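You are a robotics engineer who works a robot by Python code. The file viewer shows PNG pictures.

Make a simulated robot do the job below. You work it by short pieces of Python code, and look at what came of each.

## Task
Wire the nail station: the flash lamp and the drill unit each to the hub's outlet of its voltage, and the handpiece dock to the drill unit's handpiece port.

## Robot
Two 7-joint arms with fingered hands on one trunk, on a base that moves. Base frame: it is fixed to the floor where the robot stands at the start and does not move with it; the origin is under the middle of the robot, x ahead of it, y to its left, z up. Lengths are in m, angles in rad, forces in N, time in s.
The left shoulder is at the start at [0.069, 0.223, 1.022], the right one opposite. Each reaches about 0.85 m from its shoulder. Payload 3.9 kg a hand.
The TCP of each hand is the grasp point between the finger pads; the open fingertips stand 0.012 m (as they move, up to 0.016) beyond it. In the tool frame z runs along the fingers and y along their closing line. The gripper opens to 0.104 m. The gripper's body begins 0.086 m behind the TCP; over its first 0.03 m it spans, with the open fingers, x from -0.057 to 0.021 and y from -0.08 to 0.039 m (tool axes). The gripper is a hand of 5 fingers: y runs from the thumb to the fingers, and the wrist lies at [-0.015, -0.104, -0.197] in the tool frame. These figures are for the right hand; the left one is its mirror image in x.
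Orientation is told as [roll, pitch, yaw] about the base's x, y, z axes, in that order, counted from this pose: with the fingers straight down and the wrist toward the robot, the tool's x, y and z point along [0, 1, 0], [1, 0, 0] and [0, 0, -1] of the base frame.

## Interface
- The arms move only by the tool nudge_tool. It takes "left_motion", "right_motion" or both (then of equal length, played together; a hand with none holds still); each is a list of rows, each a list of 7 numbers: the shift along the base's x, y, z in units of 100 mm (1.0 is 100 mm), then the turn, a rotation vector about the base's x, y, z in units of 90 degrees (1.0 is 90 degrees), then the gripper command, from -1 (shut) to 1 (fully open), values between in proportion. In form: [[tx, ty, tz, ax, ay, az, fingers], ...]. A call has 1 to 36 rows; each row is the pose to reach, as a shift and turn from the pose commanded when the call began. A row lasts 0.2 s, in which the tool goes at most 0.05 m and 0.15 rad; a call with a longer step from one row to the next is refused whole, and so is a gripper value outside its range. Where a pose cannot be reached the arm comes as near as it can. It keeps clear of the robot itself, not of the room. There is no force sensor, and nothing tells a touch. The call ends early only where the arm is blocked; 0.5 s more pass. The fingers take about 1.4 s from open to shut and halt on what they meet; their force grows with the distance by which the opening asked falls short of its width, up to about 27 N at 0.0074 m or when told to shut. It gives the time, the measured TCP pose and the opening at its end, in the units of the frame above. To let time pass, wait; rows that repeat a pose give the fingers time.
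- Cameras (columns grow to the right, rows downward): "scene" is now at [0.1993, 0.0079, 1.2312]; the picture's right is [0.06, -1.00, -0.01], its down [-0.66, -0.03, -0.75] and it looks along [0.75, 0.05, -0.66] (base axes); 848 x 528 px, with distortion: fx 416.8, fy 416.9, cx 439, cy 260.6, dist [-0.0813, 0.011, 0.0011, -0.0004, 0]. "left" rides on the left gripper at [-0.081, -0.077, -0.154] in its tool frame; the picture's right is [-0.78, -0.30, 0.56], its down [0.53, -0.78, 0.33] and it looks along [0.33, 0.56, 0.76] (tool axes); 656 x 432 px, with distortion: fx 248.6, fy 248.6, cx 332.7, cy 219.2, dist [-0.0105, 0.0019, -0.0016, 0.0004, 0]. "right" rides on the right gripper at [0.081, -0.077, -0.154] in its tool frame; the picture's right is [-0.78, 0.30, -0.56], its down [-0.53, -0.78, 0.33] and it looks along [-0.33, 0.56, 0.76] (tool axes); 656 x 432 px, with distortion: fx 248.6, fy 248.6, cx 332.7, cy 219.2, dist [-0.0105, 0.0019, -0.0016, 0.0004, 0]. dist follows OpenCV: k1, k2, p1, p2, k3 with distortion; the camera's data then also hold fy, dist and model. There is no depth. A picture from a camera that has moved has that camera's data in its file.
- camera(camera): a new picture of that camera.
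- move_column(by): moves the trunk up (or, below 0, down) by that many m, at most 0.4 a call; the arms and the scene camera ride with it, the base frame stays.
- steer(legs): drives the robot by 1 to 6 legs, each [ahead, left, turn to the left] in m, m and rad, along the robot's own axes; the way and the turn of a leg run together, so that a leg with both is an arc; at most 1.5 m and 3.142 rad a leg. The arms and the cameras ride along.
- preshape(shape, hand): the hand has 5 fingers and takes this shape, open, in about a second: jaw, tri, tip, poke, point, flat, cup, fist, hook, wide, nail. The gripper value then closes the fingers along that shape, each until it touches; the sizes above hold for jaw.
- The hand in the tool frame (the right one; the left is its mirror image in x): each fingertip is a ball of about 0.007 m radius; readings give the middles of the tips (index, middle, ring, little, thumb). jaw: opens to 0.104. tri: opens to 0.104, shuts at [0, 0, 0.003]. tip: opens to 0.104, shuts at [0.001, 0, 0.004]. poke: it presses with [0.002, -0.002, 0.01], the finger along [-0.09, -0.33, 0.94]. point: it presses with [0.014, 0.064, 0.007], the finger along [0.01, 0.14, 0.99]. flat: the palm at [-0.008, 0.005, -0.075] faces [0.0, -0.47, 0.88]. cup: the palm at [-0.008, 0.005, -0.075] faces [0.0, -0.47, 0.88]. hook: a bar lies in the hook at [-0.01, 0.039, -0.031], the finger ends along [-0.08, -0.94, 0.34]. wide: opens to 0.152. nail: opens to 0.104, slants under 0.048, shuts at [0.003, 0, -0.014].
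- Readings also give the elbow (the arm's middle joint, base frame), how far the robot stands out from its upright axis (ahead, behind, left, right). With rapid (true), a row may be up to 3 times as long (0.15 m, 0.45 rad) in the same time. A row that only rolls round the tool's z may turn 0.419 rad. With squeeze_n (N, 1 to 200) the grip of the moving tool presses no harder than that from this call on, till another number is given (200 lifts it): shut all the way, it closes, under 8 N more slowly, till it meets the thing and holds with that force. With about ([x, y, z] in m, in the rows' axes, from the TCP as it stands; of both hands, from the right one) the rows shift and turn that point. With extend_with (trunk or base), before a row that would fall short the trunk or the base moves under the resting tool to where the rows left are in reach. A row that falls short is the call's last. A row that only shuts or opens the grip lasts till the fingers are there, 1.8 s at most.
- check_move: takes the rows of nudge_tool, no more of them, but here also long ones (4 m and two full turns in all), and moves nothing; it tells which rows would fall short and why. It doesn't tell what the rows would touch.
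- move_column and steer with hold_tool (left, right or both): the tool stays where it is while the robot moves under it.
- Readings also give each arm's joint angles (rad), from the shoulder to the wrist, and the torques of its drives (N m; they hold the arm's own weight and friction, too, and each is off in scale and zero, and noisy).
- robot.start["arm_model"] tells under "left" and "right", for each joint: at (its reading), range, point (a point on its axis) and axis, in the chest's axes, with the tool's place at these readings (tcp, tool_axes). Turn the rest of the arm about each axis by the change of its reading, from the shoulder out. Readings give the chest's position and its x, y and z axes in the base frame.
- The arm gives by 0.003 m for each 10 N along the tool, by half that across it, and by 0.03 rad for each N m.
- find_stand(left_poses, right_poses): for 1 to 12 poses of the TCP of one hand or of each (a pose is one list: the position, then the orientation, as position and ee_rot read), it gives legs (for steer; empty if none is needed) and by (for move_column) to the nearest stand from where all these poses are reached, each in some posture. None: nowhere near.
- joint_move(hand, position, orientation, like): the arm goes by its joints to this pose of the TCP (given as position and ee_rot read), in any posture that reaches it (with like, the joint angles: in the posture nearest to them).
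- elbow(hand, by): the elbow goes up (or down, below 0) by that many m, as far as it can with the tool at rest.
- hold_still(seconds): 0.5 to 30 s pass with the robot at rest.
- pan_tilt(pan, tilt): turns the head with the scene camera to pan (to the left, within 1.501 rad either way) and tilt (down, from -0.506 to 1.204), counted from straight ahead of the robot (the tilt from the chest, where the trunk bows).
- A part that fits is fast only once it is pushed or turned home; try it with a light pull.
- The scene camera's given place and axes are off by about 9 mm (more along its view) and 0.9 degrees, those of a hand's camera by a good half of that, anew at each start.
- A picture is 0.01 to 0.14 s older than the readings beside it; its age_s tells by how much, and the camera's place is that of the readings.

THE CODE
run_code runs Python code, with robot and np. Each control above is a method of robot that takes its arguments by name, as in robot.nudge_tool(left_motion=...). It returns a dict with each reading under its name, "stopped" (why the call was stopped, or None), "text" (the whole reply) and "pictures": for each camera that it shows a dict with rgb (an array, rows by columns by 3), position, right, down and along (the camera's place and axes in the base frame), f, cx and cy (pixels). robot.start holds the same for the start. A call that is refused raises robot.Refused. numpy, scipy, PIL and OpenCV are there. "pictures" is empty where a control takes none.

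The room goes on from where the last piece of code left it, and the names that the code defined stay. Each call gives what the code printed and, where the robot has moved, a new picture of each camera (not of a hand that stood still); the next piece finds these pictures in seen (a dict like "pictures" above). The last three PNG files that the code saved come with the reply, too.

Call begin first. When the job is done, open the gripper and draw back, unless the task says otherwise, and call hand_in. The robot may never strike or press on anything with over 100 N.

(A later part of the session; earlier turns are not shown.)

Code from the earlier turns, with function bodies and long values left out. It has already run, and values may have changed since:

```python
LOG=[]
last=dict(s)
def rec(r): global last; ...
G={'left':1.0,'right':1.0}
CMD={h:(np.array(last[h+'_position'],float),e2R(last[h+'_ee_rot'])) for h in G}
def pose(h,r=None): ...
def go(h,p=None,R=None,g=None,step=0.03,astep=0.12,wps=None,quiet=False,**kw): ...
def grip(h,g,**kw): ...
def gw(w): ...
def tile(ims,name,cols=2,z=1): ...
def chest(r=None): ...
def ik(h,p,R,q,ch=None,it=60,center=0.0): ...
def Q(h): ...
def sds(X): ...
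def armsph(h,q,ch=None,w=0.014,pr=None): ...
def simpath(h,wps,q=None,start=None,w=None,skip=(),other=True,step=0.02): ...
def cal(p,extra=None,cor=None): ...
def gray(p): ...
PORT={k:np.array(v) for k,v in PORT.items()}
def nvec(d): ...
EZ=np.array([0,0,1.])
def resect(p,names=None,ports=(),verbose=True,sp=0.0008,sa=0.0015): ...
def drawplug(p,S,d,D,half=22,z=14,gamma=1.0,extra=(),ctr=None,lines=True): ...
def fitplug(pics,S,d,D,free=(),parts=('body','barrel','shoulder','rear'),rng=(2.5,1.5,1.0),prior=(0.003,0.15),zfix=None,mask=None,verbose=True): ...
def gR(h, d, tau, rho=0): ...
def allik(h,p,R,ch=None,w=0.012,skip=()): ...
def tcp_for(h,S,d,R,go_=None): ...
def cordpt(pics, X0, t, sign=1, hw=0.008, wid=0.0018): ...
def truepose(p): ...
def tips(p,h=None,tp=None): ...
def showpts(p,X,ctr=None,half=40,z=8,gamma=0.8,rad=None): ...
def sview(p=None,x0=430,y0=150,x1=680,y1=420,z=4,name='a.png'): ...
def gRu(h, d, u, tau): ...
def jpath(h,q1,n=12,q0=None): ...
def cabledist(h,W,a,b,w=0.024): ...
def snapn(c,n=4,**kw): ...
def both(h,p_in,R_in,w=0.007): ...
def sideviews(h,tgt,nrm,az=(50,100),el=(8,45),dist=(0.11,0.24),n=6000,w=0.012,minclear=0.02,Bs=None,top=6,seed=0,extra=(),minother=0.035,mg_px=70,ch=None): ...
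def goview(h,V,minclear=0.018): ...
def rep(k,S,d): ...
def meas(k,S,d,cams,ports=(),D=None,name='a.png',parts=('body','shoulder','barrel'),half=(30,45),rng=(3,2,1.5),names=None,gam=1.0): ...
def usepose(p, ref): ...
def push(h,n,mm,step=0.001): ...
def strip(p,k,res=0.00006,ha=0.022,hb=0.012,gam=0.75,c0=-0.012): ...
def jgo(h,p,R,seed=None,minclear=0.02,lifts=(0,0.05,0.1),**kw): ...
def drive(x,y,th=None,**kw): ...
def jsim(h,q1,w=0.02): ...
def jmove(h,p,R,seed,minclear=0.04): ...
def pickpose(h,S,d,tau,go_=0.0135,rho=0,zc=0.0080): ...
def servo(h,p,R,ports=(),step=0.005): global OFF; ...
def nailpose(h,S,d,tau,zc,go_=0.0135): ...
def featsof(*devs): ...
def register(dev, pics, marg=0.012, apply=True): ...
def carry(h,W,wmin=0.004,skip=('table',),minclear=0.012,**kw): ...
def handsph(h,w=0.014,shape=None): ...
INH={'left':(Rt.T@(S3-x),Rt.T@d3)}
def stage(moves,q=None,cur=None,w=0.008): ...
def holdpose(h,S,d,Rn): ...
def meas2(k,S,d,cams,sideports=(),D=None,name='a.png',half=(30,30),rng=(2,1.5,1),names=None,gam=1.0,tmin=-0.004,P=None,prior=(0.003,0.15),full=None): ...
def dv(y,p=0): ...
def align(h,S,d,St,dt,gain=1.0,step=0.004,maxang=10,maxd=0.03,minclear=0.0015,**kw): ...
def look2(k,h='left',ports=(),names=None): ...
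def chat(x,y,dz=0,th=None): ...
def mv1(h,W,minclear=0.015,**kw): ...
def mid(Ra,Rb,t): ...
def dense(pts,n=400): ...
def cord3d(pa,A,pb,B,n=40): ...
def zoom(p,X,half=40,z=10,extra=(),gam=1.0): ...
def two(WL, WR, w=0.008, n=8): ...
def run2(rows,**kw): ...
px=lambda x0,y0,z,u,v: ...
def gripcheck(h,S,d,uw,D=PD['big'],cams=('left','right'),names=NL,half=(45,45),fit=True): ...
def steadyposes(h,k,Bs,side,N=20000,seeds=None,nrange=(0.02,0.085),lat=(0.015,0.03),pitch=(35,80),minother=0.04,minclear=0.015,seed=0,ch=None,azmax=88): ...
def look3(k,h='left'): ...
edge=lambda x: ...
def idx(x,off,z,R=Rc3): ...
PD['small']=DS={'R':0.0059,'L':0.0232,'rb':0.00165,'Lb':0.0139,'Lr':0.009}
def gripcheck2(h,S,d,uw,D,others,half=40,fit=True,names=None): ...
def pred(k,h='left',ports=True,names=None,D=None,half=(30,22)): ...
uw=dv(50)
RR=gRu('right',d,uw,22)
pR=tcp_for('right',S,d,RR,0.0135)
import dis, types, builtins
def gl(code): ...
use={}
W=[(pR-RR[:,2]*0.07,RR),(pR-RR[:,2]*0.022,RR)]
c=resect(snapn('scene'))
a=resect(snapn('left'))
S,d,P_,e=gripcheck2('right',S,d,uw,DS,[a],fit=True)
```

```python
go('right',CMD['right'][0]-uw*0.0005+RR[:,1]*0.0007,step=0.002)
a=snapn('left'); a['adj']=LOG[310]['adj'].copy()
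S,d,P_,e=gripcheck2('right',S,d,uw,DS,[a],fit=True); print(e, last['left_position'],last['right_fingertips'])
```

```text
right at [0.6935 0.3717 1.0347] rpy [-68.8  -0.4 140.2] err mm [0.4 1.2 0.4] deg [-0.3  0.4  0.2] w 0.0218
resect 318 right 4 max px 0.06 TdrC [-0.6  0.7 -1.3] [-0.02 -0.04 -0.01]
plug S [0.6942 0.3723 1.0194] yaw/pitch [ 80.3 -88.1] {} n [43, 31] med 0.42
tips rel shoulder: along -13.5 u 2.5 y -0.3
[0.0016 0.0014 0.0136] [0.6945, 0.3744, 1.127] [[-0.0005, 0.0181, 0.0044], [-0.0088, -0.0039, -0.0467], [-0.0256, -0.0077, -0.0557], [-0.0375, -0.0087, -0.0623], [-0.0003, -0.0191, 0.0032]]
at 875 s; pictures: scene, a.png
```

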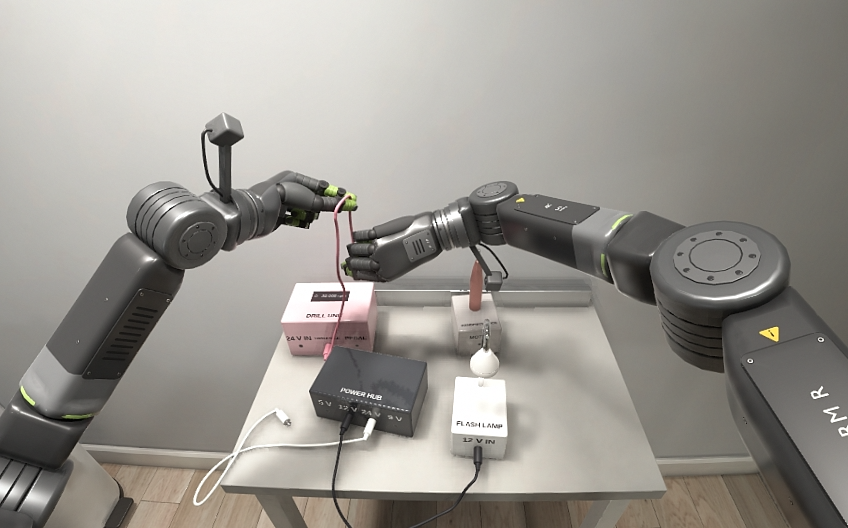

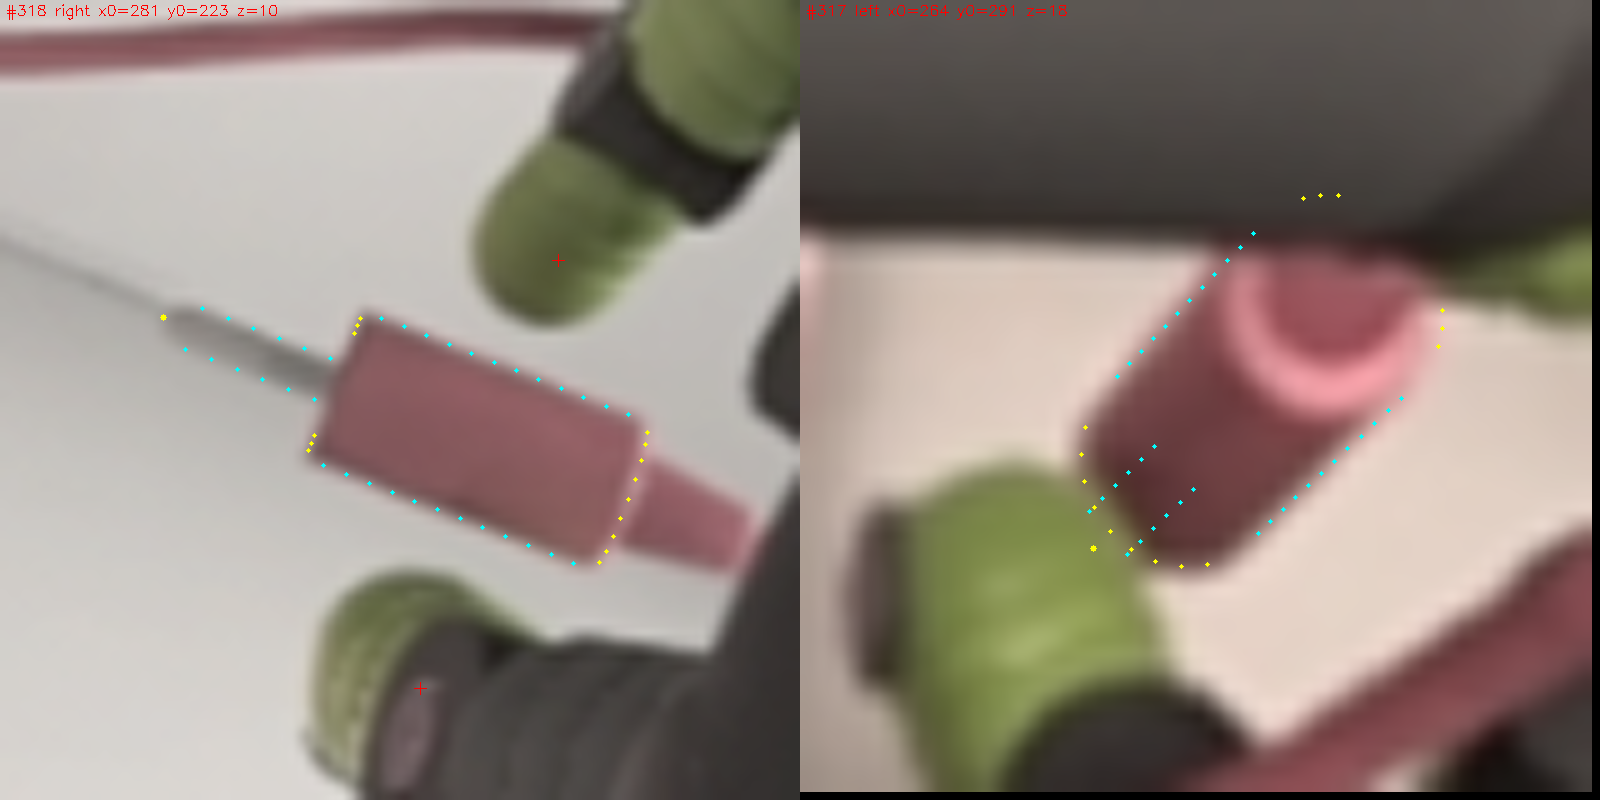

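```python
ph=P_[0]; tp=tips(ph); print('tips',tp,tp.mean(0))
Sn=np.array([0.6956,0.3741,1.0185]); dn=np.array([0.0096,0.0199,-0.9998])
print(LOG[310]['rd']['left_ee_rot'],last['left_ee_rot'])
a0=dict(a); a0['adj']=np.zeros(6)
tile([drawplug(ph,Sn,dn,DS,26,10,extra=list(tp)),drawplug(a0,Sn,dn,DS,26,10,extra=list(tp)),drawplug(a,Sn,dn,DS,26,10,extra=list(tp))],'a.png',3)
print(cal(a)['position'],cal(ph)['position'])
for aa in (a0,a):
    S1,d1,_=fitplug([ph,aa],Sn,dn,DS,parts=('body',),prior=(0.01,0.15)); S1,d1,_=fitplug([ph,aa],S1,d1,DS,parts=('body','shoulder','barrel','tip'),mask=lambda p,e:p['cam']=='right' or e[0]=='body',prior=(0.01,0.15)); print((tp.mean(0)-S1)@uw*1e3)
```

```text
tips [[0.6819 0.386  1.033 ]
 [0.7097 0.3612 1.033 ]] [0.6958 0.3736 1.033 ]
[-1.134, 0.003, 0.265] [-1.134, 0.003, 0.263]
[0.5912 0.4525 1.2634] [0.64   0.189  1.0132]
plug S [0.6947 0.3738 1.0185] yaw/pitch [ 80.4 -89.1] {} n [24, 23] med 0.43
plug S [0.6947 0.3739 1.0195] yaw/pitch [ 80.7 -88.2] {} n [43, 24] med 0.4
0.4838373656618505
plug S [0.6942 0.3722 1.0184] yaw/pitch [ 72.9 -88.4] {} n [24, 23] med 0.33
plug S [0.6942 0.3722 1.0192] yaw/pitch [ 78.4 -88.4] {} n [37, 23] med 0.4
2.1166489733882017
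at 875 s; pictures: a.png
```

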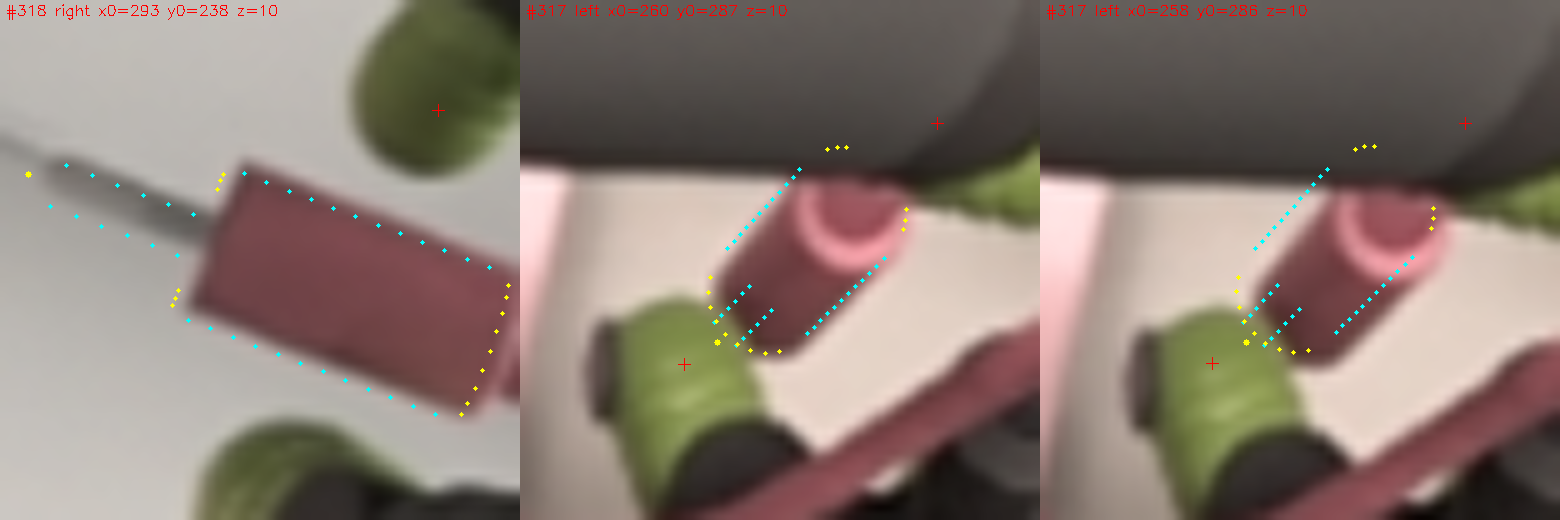

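```python
go('right',CMD['right'][0]-uw*0.0005,step=0.002)
a=snapn('left')
S,d,P_,e=gripcheck2('right',S1,d1,uw,DS,[a],fit=True)
u_=uw-d*(uw@d); u_/=np.linalg.norm(u_)
if abs(e@u_)<0.0009:
    grip('right',-1,squeeze_n=8)
    a=snapn('left')
    S,d,P_,e=gripcheck2('right',S,d,uw,DS,[a],fit=True); print(last['right_fingertips'])
```

```text
right at [0.6916 0.3715 1.0347] rpy [-68.9  -0.3 140.1] err mm [-1.2  1.4  0.4] deg [-0.3  0.2  0.1] w 0.0218
resect 320 right 4 max px 0.1 TdrC [ 0.4  0.7 -1.1] [-0.03  0.01  0.04]
plug S [0.6945 0.3739 1.0195] yaw/pitch [ 72.9 -88.6] {} n [43, 29] med 0.38
tips rel shoulder: along -13.2 u -0.3 y -0.8
right at [0.6916 0.3716 1.0348] rpy [-68.9  -0.3 140.1] err mm [-1.2  1.5  0.5] deg [-0.3  0.2  0.1] w 0.006
resect 322 right 4 max px 0.08 TdrD [ 0.5  0.7 -1.2] [-0.03  0.    0.03]
plug S [0.6944 0.3743 1.0197] yaw/pitch [ -0.6 -89.2] {} n [29, 31] med 0.39
tips rel shoulder: along -12.0 u -0.8 y -2.6
[[0.0011, 0.0091, 0.0044], [-0.0092, -0.0041, -0.0517], [-0.0248, -0.0069, -0.0598], [-0.0363, -0.0079, -0.0664], [0.0002, -0.0129, 0.0037]]
at 876 s; pictures: scene, right, a.png
```

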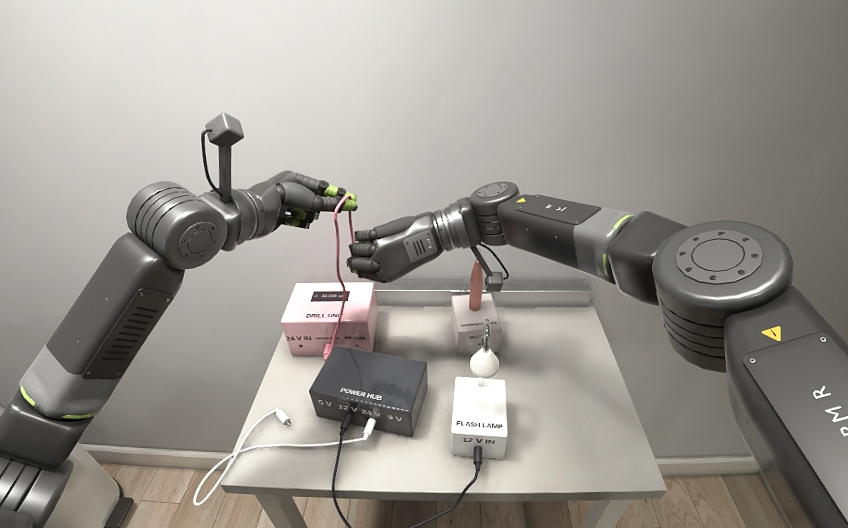

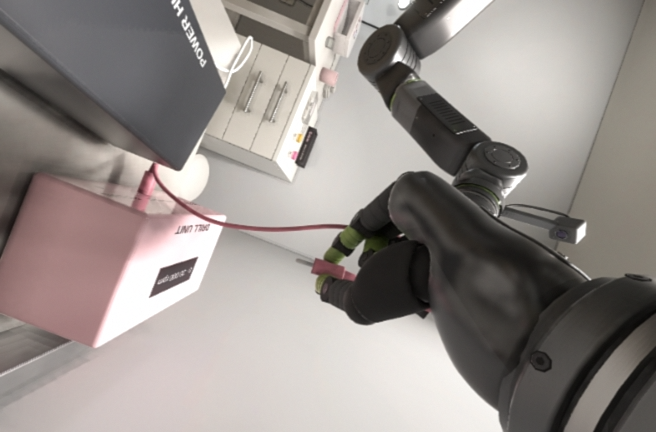

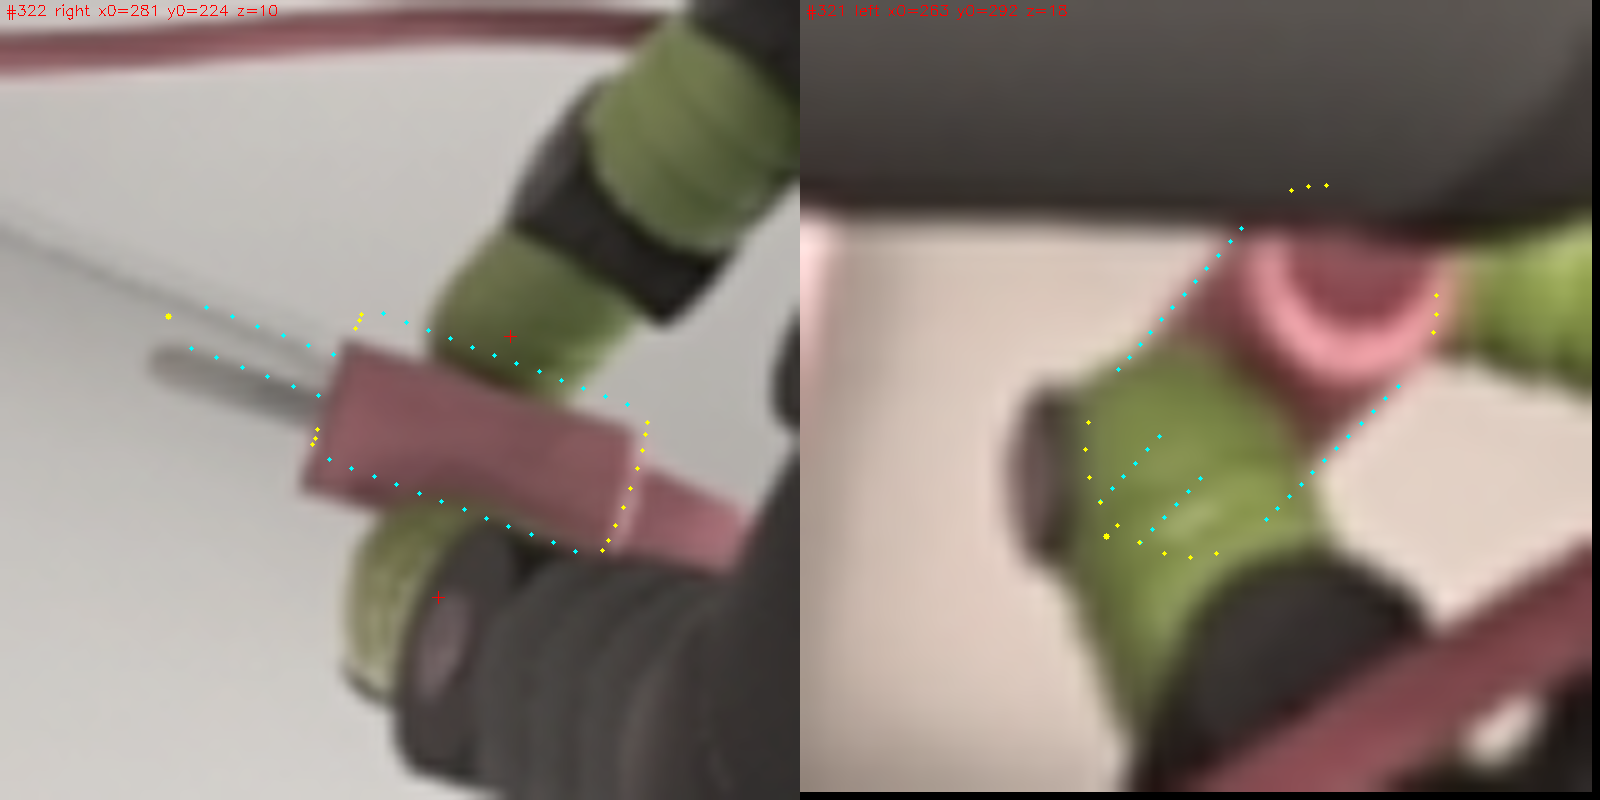

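```python
print([(p['id'],p['rd']['left_grip_width'],p['rd']['right_grip_width']) for p in LOG[150:296:5]])
S=S-RR[:,1]*0.002
ph=P_[0]
S,d,_=fitplug([ph,a],S,d,DS,parts=('body','shoulder','barrel','tip','rear'),mask=lambda p,e:p['cam']=='right' or (e[0]=='body' and e[3]<-0.012),rng=(2.5,1.5,1))
tp=tips(ph); e=tp.mean(0)-S; u_=uw-d*(uw@d); u_/=np.linalg.norm(u_); print(e@d*1e3,e@u_*1e3,e@RR[:,1]*1e3)
tile([drawplug(ph,S,d,DS,36,11,extra=list(tp)),drawplug(a,S,d,DS,26,15,extra=list(tp))],'a.png',2)
```

```text
[(150, 0.0054, 0.0072), (155, 0.0054, 0.0072), (160, 0.0048, 0.0072), (165, 0.0053, 0.0072), (170, 0.0053, 0.0072), (175, 0.0047, 0.0072), (180, 0.0226, 0.0071), (185, 0.0001, 0.035), (190, 0.0001, 0.0306), (195, 0.0001, 0.0306), (200, 0.0001, 0.0063), (205, 0.0211, 0.0003), (210, 0.0211, 0.0003), (215, 0.0081, 0.0001), (220, 0.0077, 0.0001), (225, 0.0073, 0.0001), (230, 0.007, 0.0001), (235, 0.0069, 0.0001), (240, 0.0071, 0.0001), (245, 0.0223, 0.0001), (250, 0.0223, 0.0288), (255, 0.0223, 0.0286), (260, 0.0223, 0.0015), (265, 0.0248, 0.0015), (270, 0.0069, 0.0015), (275, 0.0069, 0.0015), (280, 0.0068, 0.0015), (285, 0.0055, 0.0015), (290, 0.006, 0.0015), (295, 0.0197, 0.0015)]
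plug S [0.6969 0.3731 1.0195] yaw/pitch [  8.  -85.7] {} n [41, 9] med 0.41
-12.335670937155529 -0.896950478368306 0.16907040885516644
at 876 s; pictures: a.png
```

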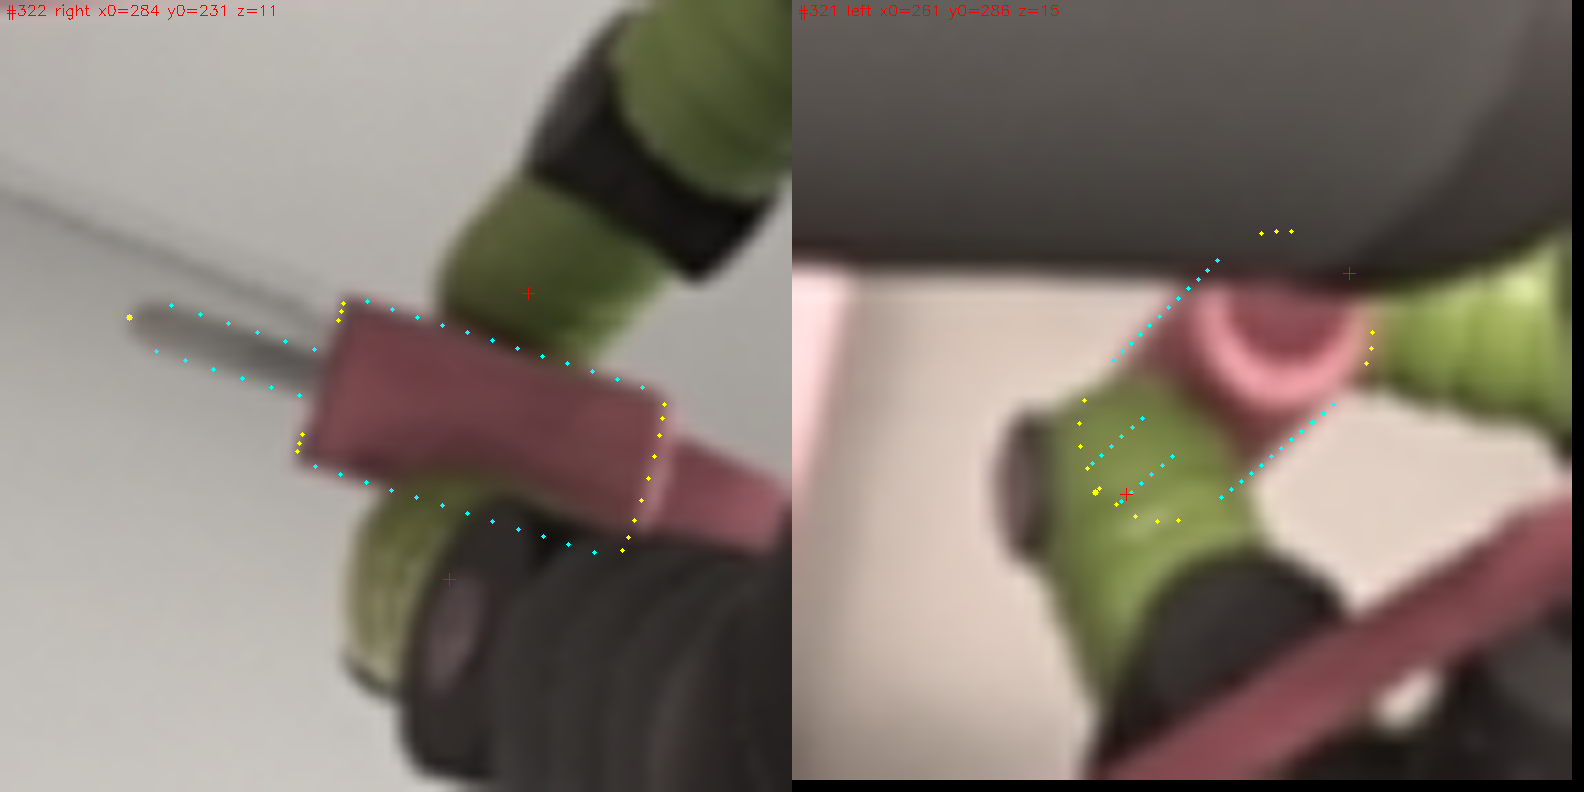

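```python
x,Rt=truepose(ph); INH['right']=(Rt.T@(S-x),Rt.T@d); print(INH['right'])
go('right',CMD['right'][0]+EZ*0.008,step=0.003); rec(robot.hold_still(seconds=2.0)); print(last['right_grip_width'],last['right_fingertips'])
ph2=resect(snapn('right')); x,Rt=truepose(ph2); S=x+Rt@INH['right'][0]; d=Rt@INH['right'][1]
c=snapn('scene')
tile([drawplug(ph2,S,d,DS,36,11),zoom(c,S+EZ*0.05,66,6)],'a.png',2)
```

```text
(array([ 0.0115, -0.0021,  0.01  ]), array([ 0.9098, -0.0559,  0.4113]))
right at [0.6931 0.3705 1.0414] rpy [-68.9  -0.3 140.1] err mm [ 0.3  0.4 -0.9] deg [-0.3  0.2  0.1] w 0.0062
0.0062 [[0.0011, 0.0091, 0.0044], [-0.0093, -0.0018, -0.0588], [-0.0249, -0.0049, -0.0651], [-0.0374, -0.0067, -0.0703], [0.0002, -0.0129, 0.0037]]
resect 323 right 4 max px 0.06 TdrC [-0.1  0.5 -2.2] [-0.   -0.02 -0.01]
at 879 s; pictures: scene, right, a.png
```

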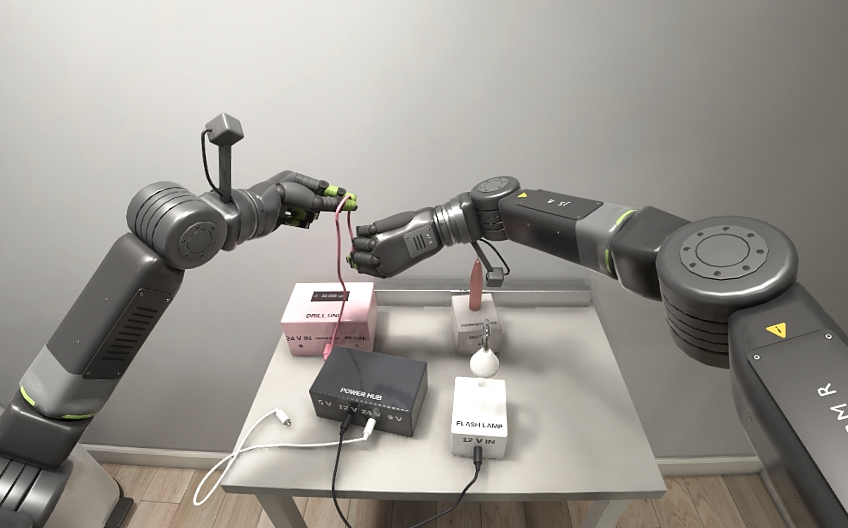

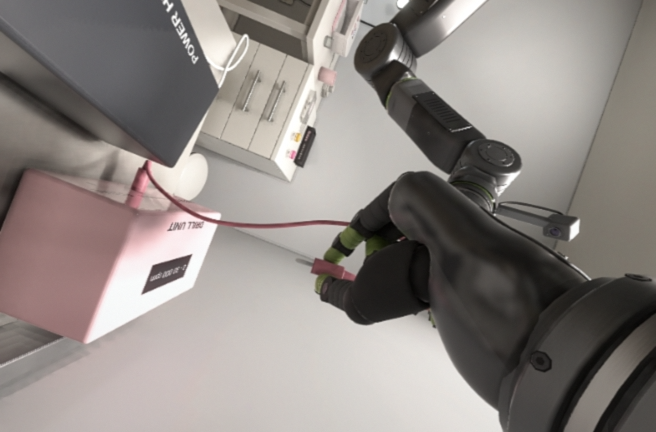

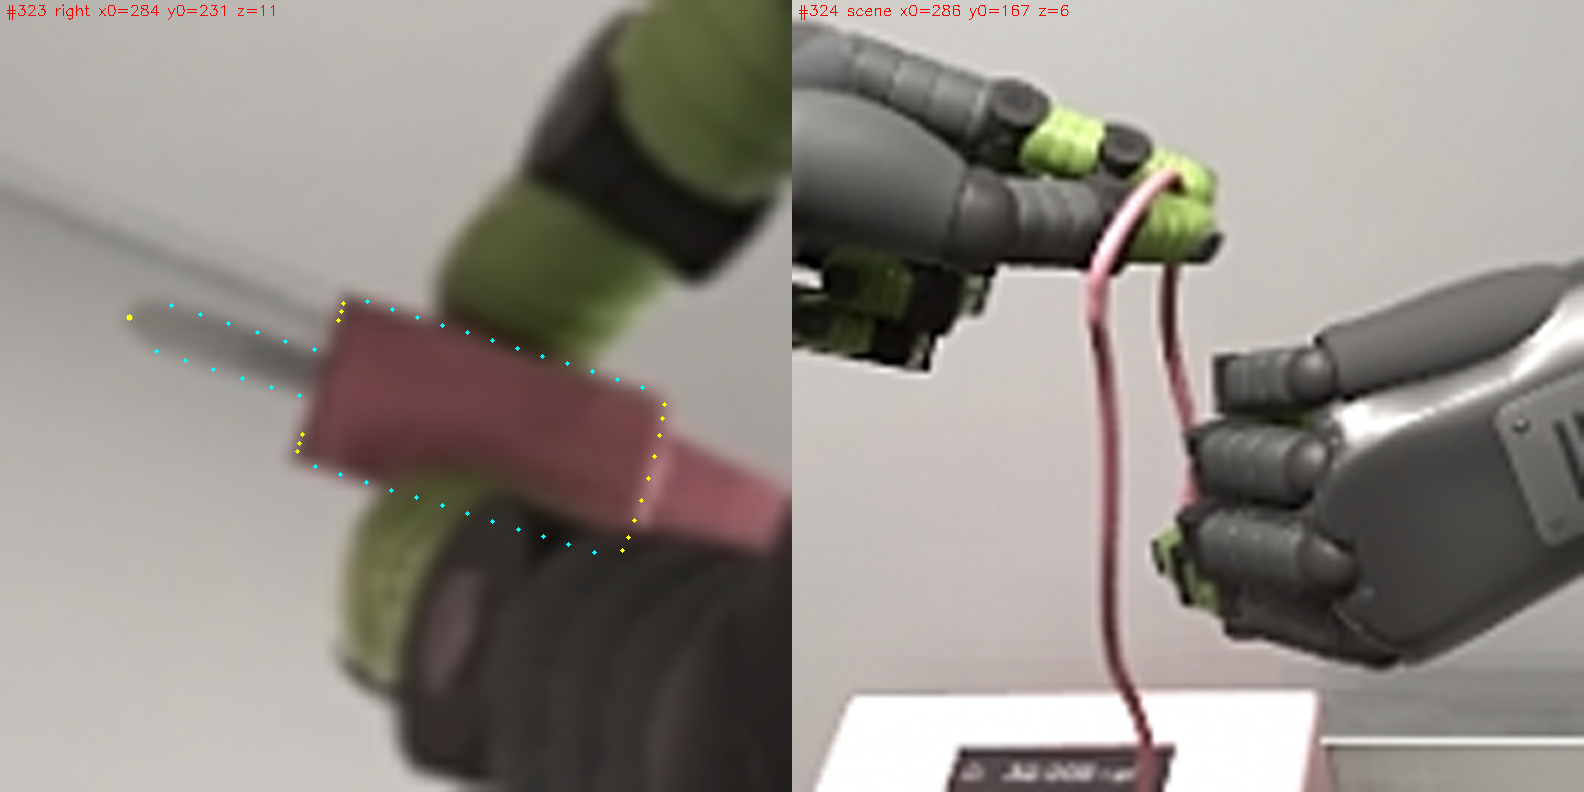

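```python
ch=chest(); n_,l_=nvec('dock')
RL=CMD['left'][1]; pL=CMD['left'][0]
WL=[(pL-RL[:,2]*0.03-EZ*0.015,RL),(pL+np.array([-0.02,0.12,0.02]),RL)]
for rho in (48,52,56):
    pI,RI=holdpose('right',PORT['dock']-n_*0.03,n_,gR('right',n_,24,rho))
    pE,_=holdpose('right',PORT['dock']+n_*0.003,n_,gR('right',n_,24,rho))
    Rc=CMD['right'][1]
    WR=[([0.69,0.35,1.08],mid(Rc,RI,0.3)),([0.675,0.30,1.09],mid(Rc,RI,0.7)),([0.665,0.22,1.08],RI),([0.655,0.16,1.02],RI),(pI+[0,-0.005,0.06],RI),(pI,RI),(pE,RI)]
    print(rho); q_,cur=stage([('left',WL)]+[('right',[w]) for w in WR],w=0.008)
```

```text
48
left [ 0.82  0.94 -0.33  1.83  1.2  -0.95  1.32] 0.0 (0.1507, 'wall', 13, 0) 0.025 sep 0.163
right [ 1.77 -0.01 -1.88  0.54 -0.32  1.35 -0.01] 0.0 (0.0664, 'arc', 23, 0) 0.124 sep 0.16
right [ 1.9   0.11 -1.8   0.86 -0.9   1.35 -0.27] 0.0 (0.0948, 'wall', 23, 4) 0.142 sep 0.203
right [ 1.96  0.34 -1.82  1.29 -1.35  1.24 -0.43] 0.0 (0.0622, 'arc', 21, 4) 0.19 sep 0.283
right [ 1.81  0.52 -1.76  1.41 -1.5   1.21 -0.46] 0.0 (0.047, 'arc', 21, 2) 0.264 sep 0.358
right [ 1.54  0.54 -1.74  1.47 -1.76  1.06 -0.37] 0.0 (0.0308, 'lamp', 21, 6) 0.306 sep 0.418
right [ 1.41  0.5  -1.72  1.39 -1.86  1.   -0.37] 0.0 (0.003, 'lamp', 22, 3) 0.306 sep 0.453
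right [ 1.39  0.42 -1.68  1.21 -1.8   1.01 -0.49] 0.0 (0.0023, 'dock', 15, 1) 0.306 sep 0.452
52
left [ 0.82  0.94 -0.33  1.83  1.2  -0.95  1.32] 0.0 (0.1507, 'wall', 13, 0) 0.025 sep 0.163
right [ 1.77  0.01 -1.88  0.59 -0.31  1.31 -0.01] 0.0 (0.0657, 'arc', 23, 0) 0.124 sep 0.16
right [ 1.89  0.14 -1.79  0.91 -0.88  1.31 -0.27] 0.0 (0.0937, 'arc', 6, 6) 0.142 sep 0.203
right [ 1.94  0.38 -1.8   1.31 -1.32  1.2  -0.44] 0.0 (0.0605, 'arc', 21, 4) 0.191 sep 0.283
right [ 1.79  0.55 -1.74  1.42 -1.47  1.17 -0.48] 0.0 (0.0464, 'arc', 21, 2) 0.266 sep 0.358
right [ 1.52  0.57 -1.72  1.46 -1.72  1.02 -0.4 ] 0.0 (0.0292, 'lamp', 21, 6) 0.306 sep 0.418
right [ 1.38  0.53 -1.7   1.39 -1.81  0.95 -0.41] 0.0 (0.0035, 'lamp', 22, 3) 0.306 sep 0.453
right [ 1.37  0.44 -1.65  1.21 -1.75  0.97 -0.54] 0.0 (0.0023, 'dock', 15, 1) 0.306 sep 0.452
56
left [ 0.82  0.94 -0.33  1.83  1.2  -0.95  1.32] 0.0 (0.1507, 'wall', 13, 0) 0.025 sep 0.163
right [ 1.77  0.04 -1.87  0.63 -0.3   1.27 -0.01] 0.0 (0.065, 'arc', 23, 0) 0.124 sep 0.16
right [ 1.88  0.18 -1.78  0.95 -0.86  1.26 -0.27] 0.0 (0.0903, 'arc', 6, 6) 0.143 sep 0.203
right [ 1.92  0.41 -1.78  1.32 -1.3   1.16 -0.45] 0.0 (0.0588, 'arc', 21, 4) 0.191 sep 0.283
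right [ 1.76  0.58 -1.72  1.42 -1.43  1.13 -0.51] 0.0 (0.0458, 'arc', 21, 2) 0.266 sep 0.358
right [ 1.49  0.59 -1.69  1.46 -1.67  0.97 -0.45] 0.0 (0.0275, 'lamp', 21, 6) 0.306 sep 0.418
right [ 1.35  0.55 -1.67  1.38 -1.76  0.91 -0.47] 0.0 (0.004, 'lamp', 22, 3) 0.306 sep 0.453
right [ 1.34  0.46 -1.62  1.2  -1.7   0.93 -0.59] 0.0 (0.0023, 'dock', 15, 1) 0.306 sep 0.453
at 879 s; pictures: none, as the robot has not moved
```

```python
Hs=handsph('right',0.006); print(np.round(Hs,3))
for rho in (40,45,50,55,60):
    o=[]
    for back in (0.03,0.022,0.0):
        p,R=holdpose('right',PORT['dock']-n_*back,n_,gR('right',n_,24,rho))
        q,e=ik('right',p,R,q_['right'],ch,center=0.05); Sx=armsph('right',q,ch,0.006,(p,R)); D_=sds(Sx[:,:3])
        o.append({k:(round(float((D_[k]-Sx[:,3]).min())*1e3),int((D_[k]-Sx[:,3]).argmin())) for k in('lamp','table','dock','arc','stem')})
    print(rho); [print('   ',x) for x in o]
```

```text
[[-0.015 -0.104 -0.197  0.052]
 [-0.015 -0.071 -0.153  0.04 ]
 [-0.015 -0.04  -0.118  0.036]
 [-0.003 -0.008 -0.1    0.028]
 [-0.032 -0.008 -0.1    0.028]
 [ 0.011  0.022 -0.082  0.014]
 [-0.008  0.024 -0.082  0.014]
 [-0.028  0.022 -0.082  0.014]
 [-0.046  0.015 -0.088  0.013]
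 [ 0.002 -0.036 -0.076  0.02 ]
 [ 0.002 -0.033 -0.048  0.014]
 [ 0.    -0.023 -0.019  0.01 ]
 [ 0.    -0.01   0.003  0.008]
 [ 0.007  0.031 -0.036  0.01 ]
 [ 0.004  0.019 -0.012  0.009]
 [ 0.001  0.01   0.004  0.008]
 [-0.009  0.03  -0.04   0.01 ]
 [-0.009  0.008 -0.031  0.01 ]
 [-0.009 -0.003 -0.047  0.008]
 [-0.027  0.026 -0.043  0.01 ]
 [-0.025  0.004 -0.038  0.01 ]
 [-0.043  0.016 -0.052  0.01 ]
 [-0.039  0.    -0.047  0.01 ]
 [ 0.085 -0.083 -0.163  0.024]
 [ 0.05  -0.08  -0.16   0.016]
 [ 0.009  0.027 -0.059  0.01 ]
 [ 0.001 -0.027 -0.033  0.01 ]
 [ 0.07  -0.1   -0.19   0.02 ]]
40
    {'lamp': (2, 22), 'table': (14, 15), 'dock': (35, 15), 'arc': (-12, 33), 'stem': (0, 33)}
    {'lamp': (9, 21), 'table': (14, 15), 'dock': (27, 15), 'arc': (-12, 33), 'stem': (-1, 33)}
    {'lamp': (22, 4), 'table': (14, 15), 'dock': (5, 15), 'arc': (-7, 33), 'stem': (0, 33)}
45
    {'lamp': (3, 22), 'table': (13, 15), 'dock': (35, 15), 'arc': (5, 33), 'stem': (14, 33)}
    {'lamp': (10, 21), 'table': (13, 15), 'dock': (27, 15), 'arc': (5, 33), 'stem': (13, 33)}
    {'lamp': (23, 4), 'table': (13, 15), 'dock': (5, 15), 'arc': (8, 33), 'stem': (14, 33)}
50
    {'lamp': (3, 22), 'table': (13, 15), 'dock': (35, 15), 'arc': (22, 33), 'stem': (29, 33)}
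    {'lamp': (11, 21), 'table': (13, 15), 'dock': (27, 15), 'arc': (22, 33), 'stem': (28, 33)}
    {'lamp': (24, 4), 'table': (13, 15), 'dock': (5, 15), 'arc': (25, 33), 'stem': (29, 33)}
55
    {'lamp': (4, 22), 'table': (12, 15), 'dock': (35, 15), 'arc': (39, 33), 'stem': (39, 22)}
    {'lamp': (11, 21), 'table': (12, 15), 'dock': (27, 15), 'arc': (38, 33), 'stem': (42, 22)}
    {'lamp': (26, 4), 'table': (12, 15), 'dock': (5, 15), 'arc': (41, 33), 'stem': (44, 33)}
60
    {'lamp': (5, 22), 'table': (10, 14), 'dock': (35, 15), 'arc': (55, 33), 'stem': (41, 22)}
    {'lamp': (12, 21), 'table': (10, 14), 'dock': (27, 15), 'arc': (55, 33), 'stem': (44, 22)}
    {'lamp': (28, 4), 'table': (10, 14), 'dock': (5, 15), 'arc': (57, 33), 'stem': (57, 22)}
at 879 s; pictures: none, as the robot has not moved
```

```python
grip('left',gw(0.022))
go('left',WL[0][0],RL,step=0.004); print(last['right_grip_width'])
go('left',pL-RL[:,2]*0.07-EZ*0.025,RL,step=0.006); print(last['right_grip_width'])
ph2=resect(snapn('right')); x,Rt=truepose(ph2); S=x+Rt@INH['right'][0]; d=Rt@INH['right'][1]
c=snapn('scene')
tile([drawplug(ph2,S,d,DS,36,11),zoom(c,S+EZ*0.0,99,4)],'a.png',2)
```

```text
left at [0.6945 0.3744 1.127 ] rpy [-65.    0.2  15.1] err mm [-0.5 -0.6  2. ] deg [-0.   0.2  0.1] w 0.0235
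left at [0.688  0.4017 1.1245] rpy [-65.    0.2  15.1] err mm [0.  0.4 1.8] deg [-0.   0.2  0.1] w 0.0236
0.0062
left at [0.6781 0.4361 1.1309] rpy [-65.    0.2  15.1] err mm [-0.5 -0.2  1.3] deg [-0.   0.2  0.1] w 0.0236
0.0062
resect 325 right 4 max px 0.09 TdrD [-0.1  0.4 -2.2] [-0.02 -0.02 -0.02]
at 885 s; pictures: scene, left, a.png
```

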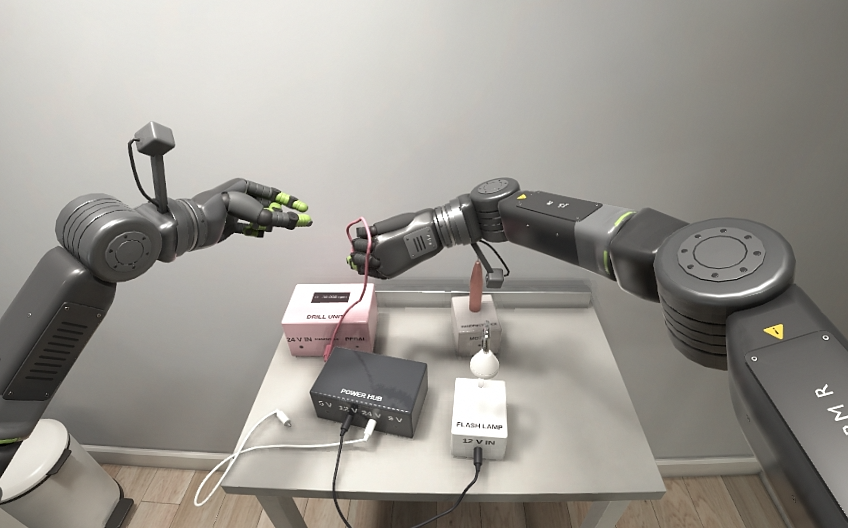

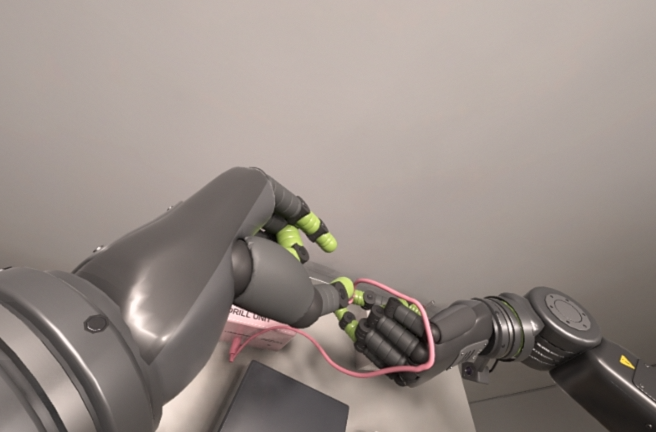

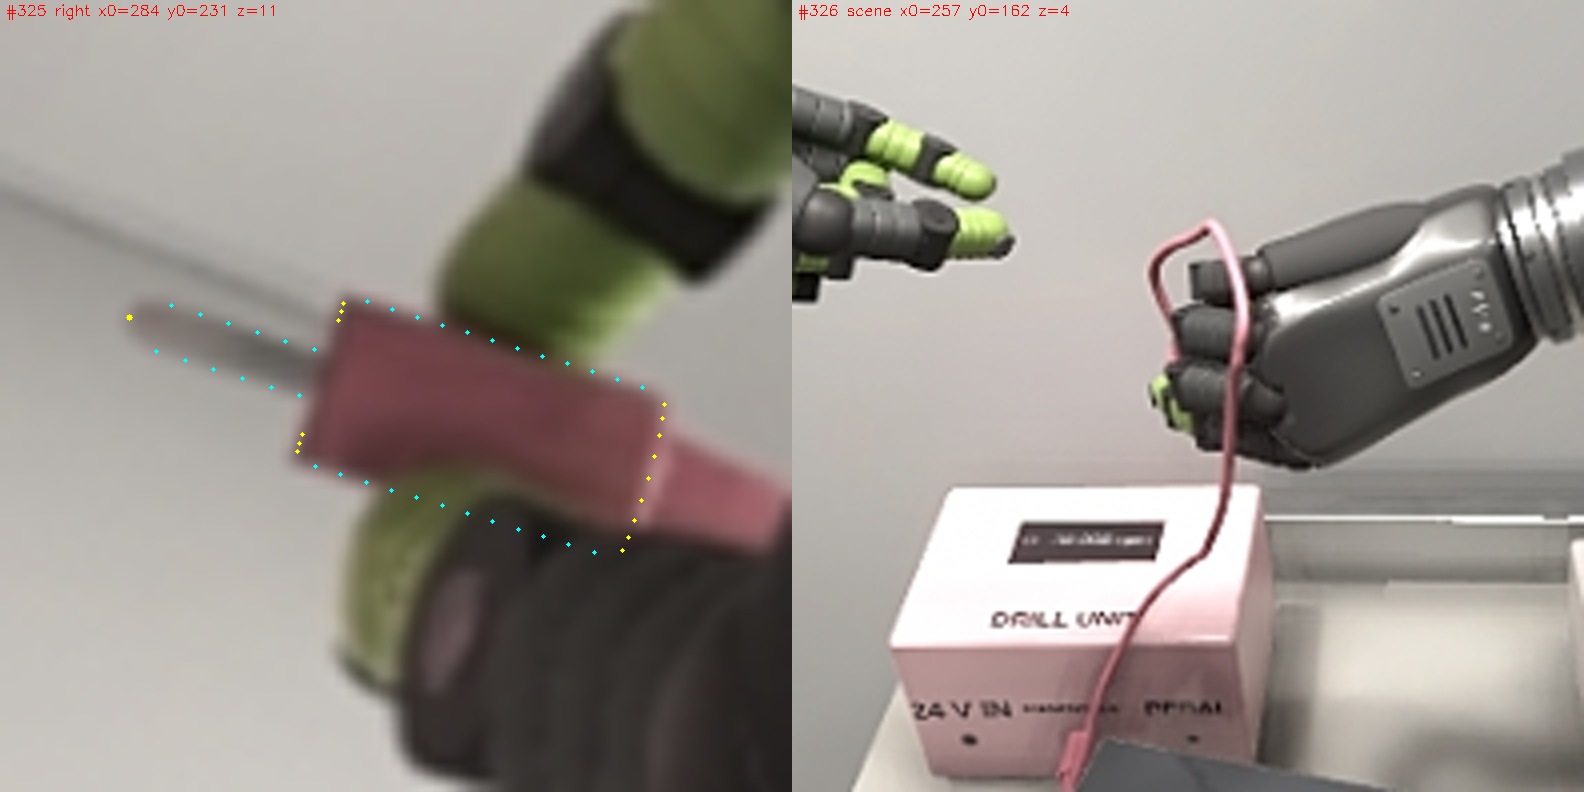

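```python
mv1('left',[([0.67,0.50,1.14],RL)])
pI,RI=holdpose('right',PORT['dock']-n_*0.022,n_,gR('right',n_,24,55)); Rc=CMD['right'][1]
WR=[(np.array([0.69,0.355,1.06]),mid(Rc,RI,0.3)),(np.array([0.68,0.32,1.07]),mid(Rc,RI,0.7)),(np.array([0.675,0.28,1.07]),RI)]
print(simpath('right',WR,w=0.008))
ok=carry('right',WR)
ph2=resect(snapn('right')); x,Rt=truepose(ph2); S=x+Rt@INH['right'][0]; d=Rt@INH['right'][1]
c=snapn('scene'); print(Q('right'))
tile([drawplug(ph2,S,d,DS,36,11),zoom(c,S+EZ*0.0,99,4)],'a.png',2)
```

```text
left at [0.6706 0.4987 1.1406] rpy [-65.    0.2  15.1] err mm [ 0.6 -1.3  0.6] deg [-0.   0.2  0.1] w 0.0235
{'q': array([ 1.8941,  0.2495, -1.7947,  1.2173, -1.3103,  1.1424, -0.3969]), 'err': np.float64(0.0), 'clear': (0.0628, 'handpiece', 23, 1), 'other': 0.126}
right at [0.6899 0.3559 1.0611] rpy [-64.6  27.5 157.6] err mm [-0.1  0.9  1.1] deg [-0.  0. -0.] w 0.0062
right at [0.6796 0.3208 1.0692] rpy [ -31.6   56.8 -156.8] err mm [-0.4  0.8 -0.8] deg [-0.   0.  -0.1] w 0.0062
right at [0.6747 0.2814 1.071 ] rpy [ 19.9  54.7 -96.8] err mm [-0.3  1.4  1. ] deg [-0.2 -0.  -0.1] w 0.0062
resect 327 right 6 max px 0.14 TdrD [-0.9 -0.1  0.6] [ 0.   -0.09  0.05]
[ 2.059  0.188 -2.094  1.229 -1.021  0.967 -0.475]
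at 901 s; pictures: scene, right, left, a.png
```

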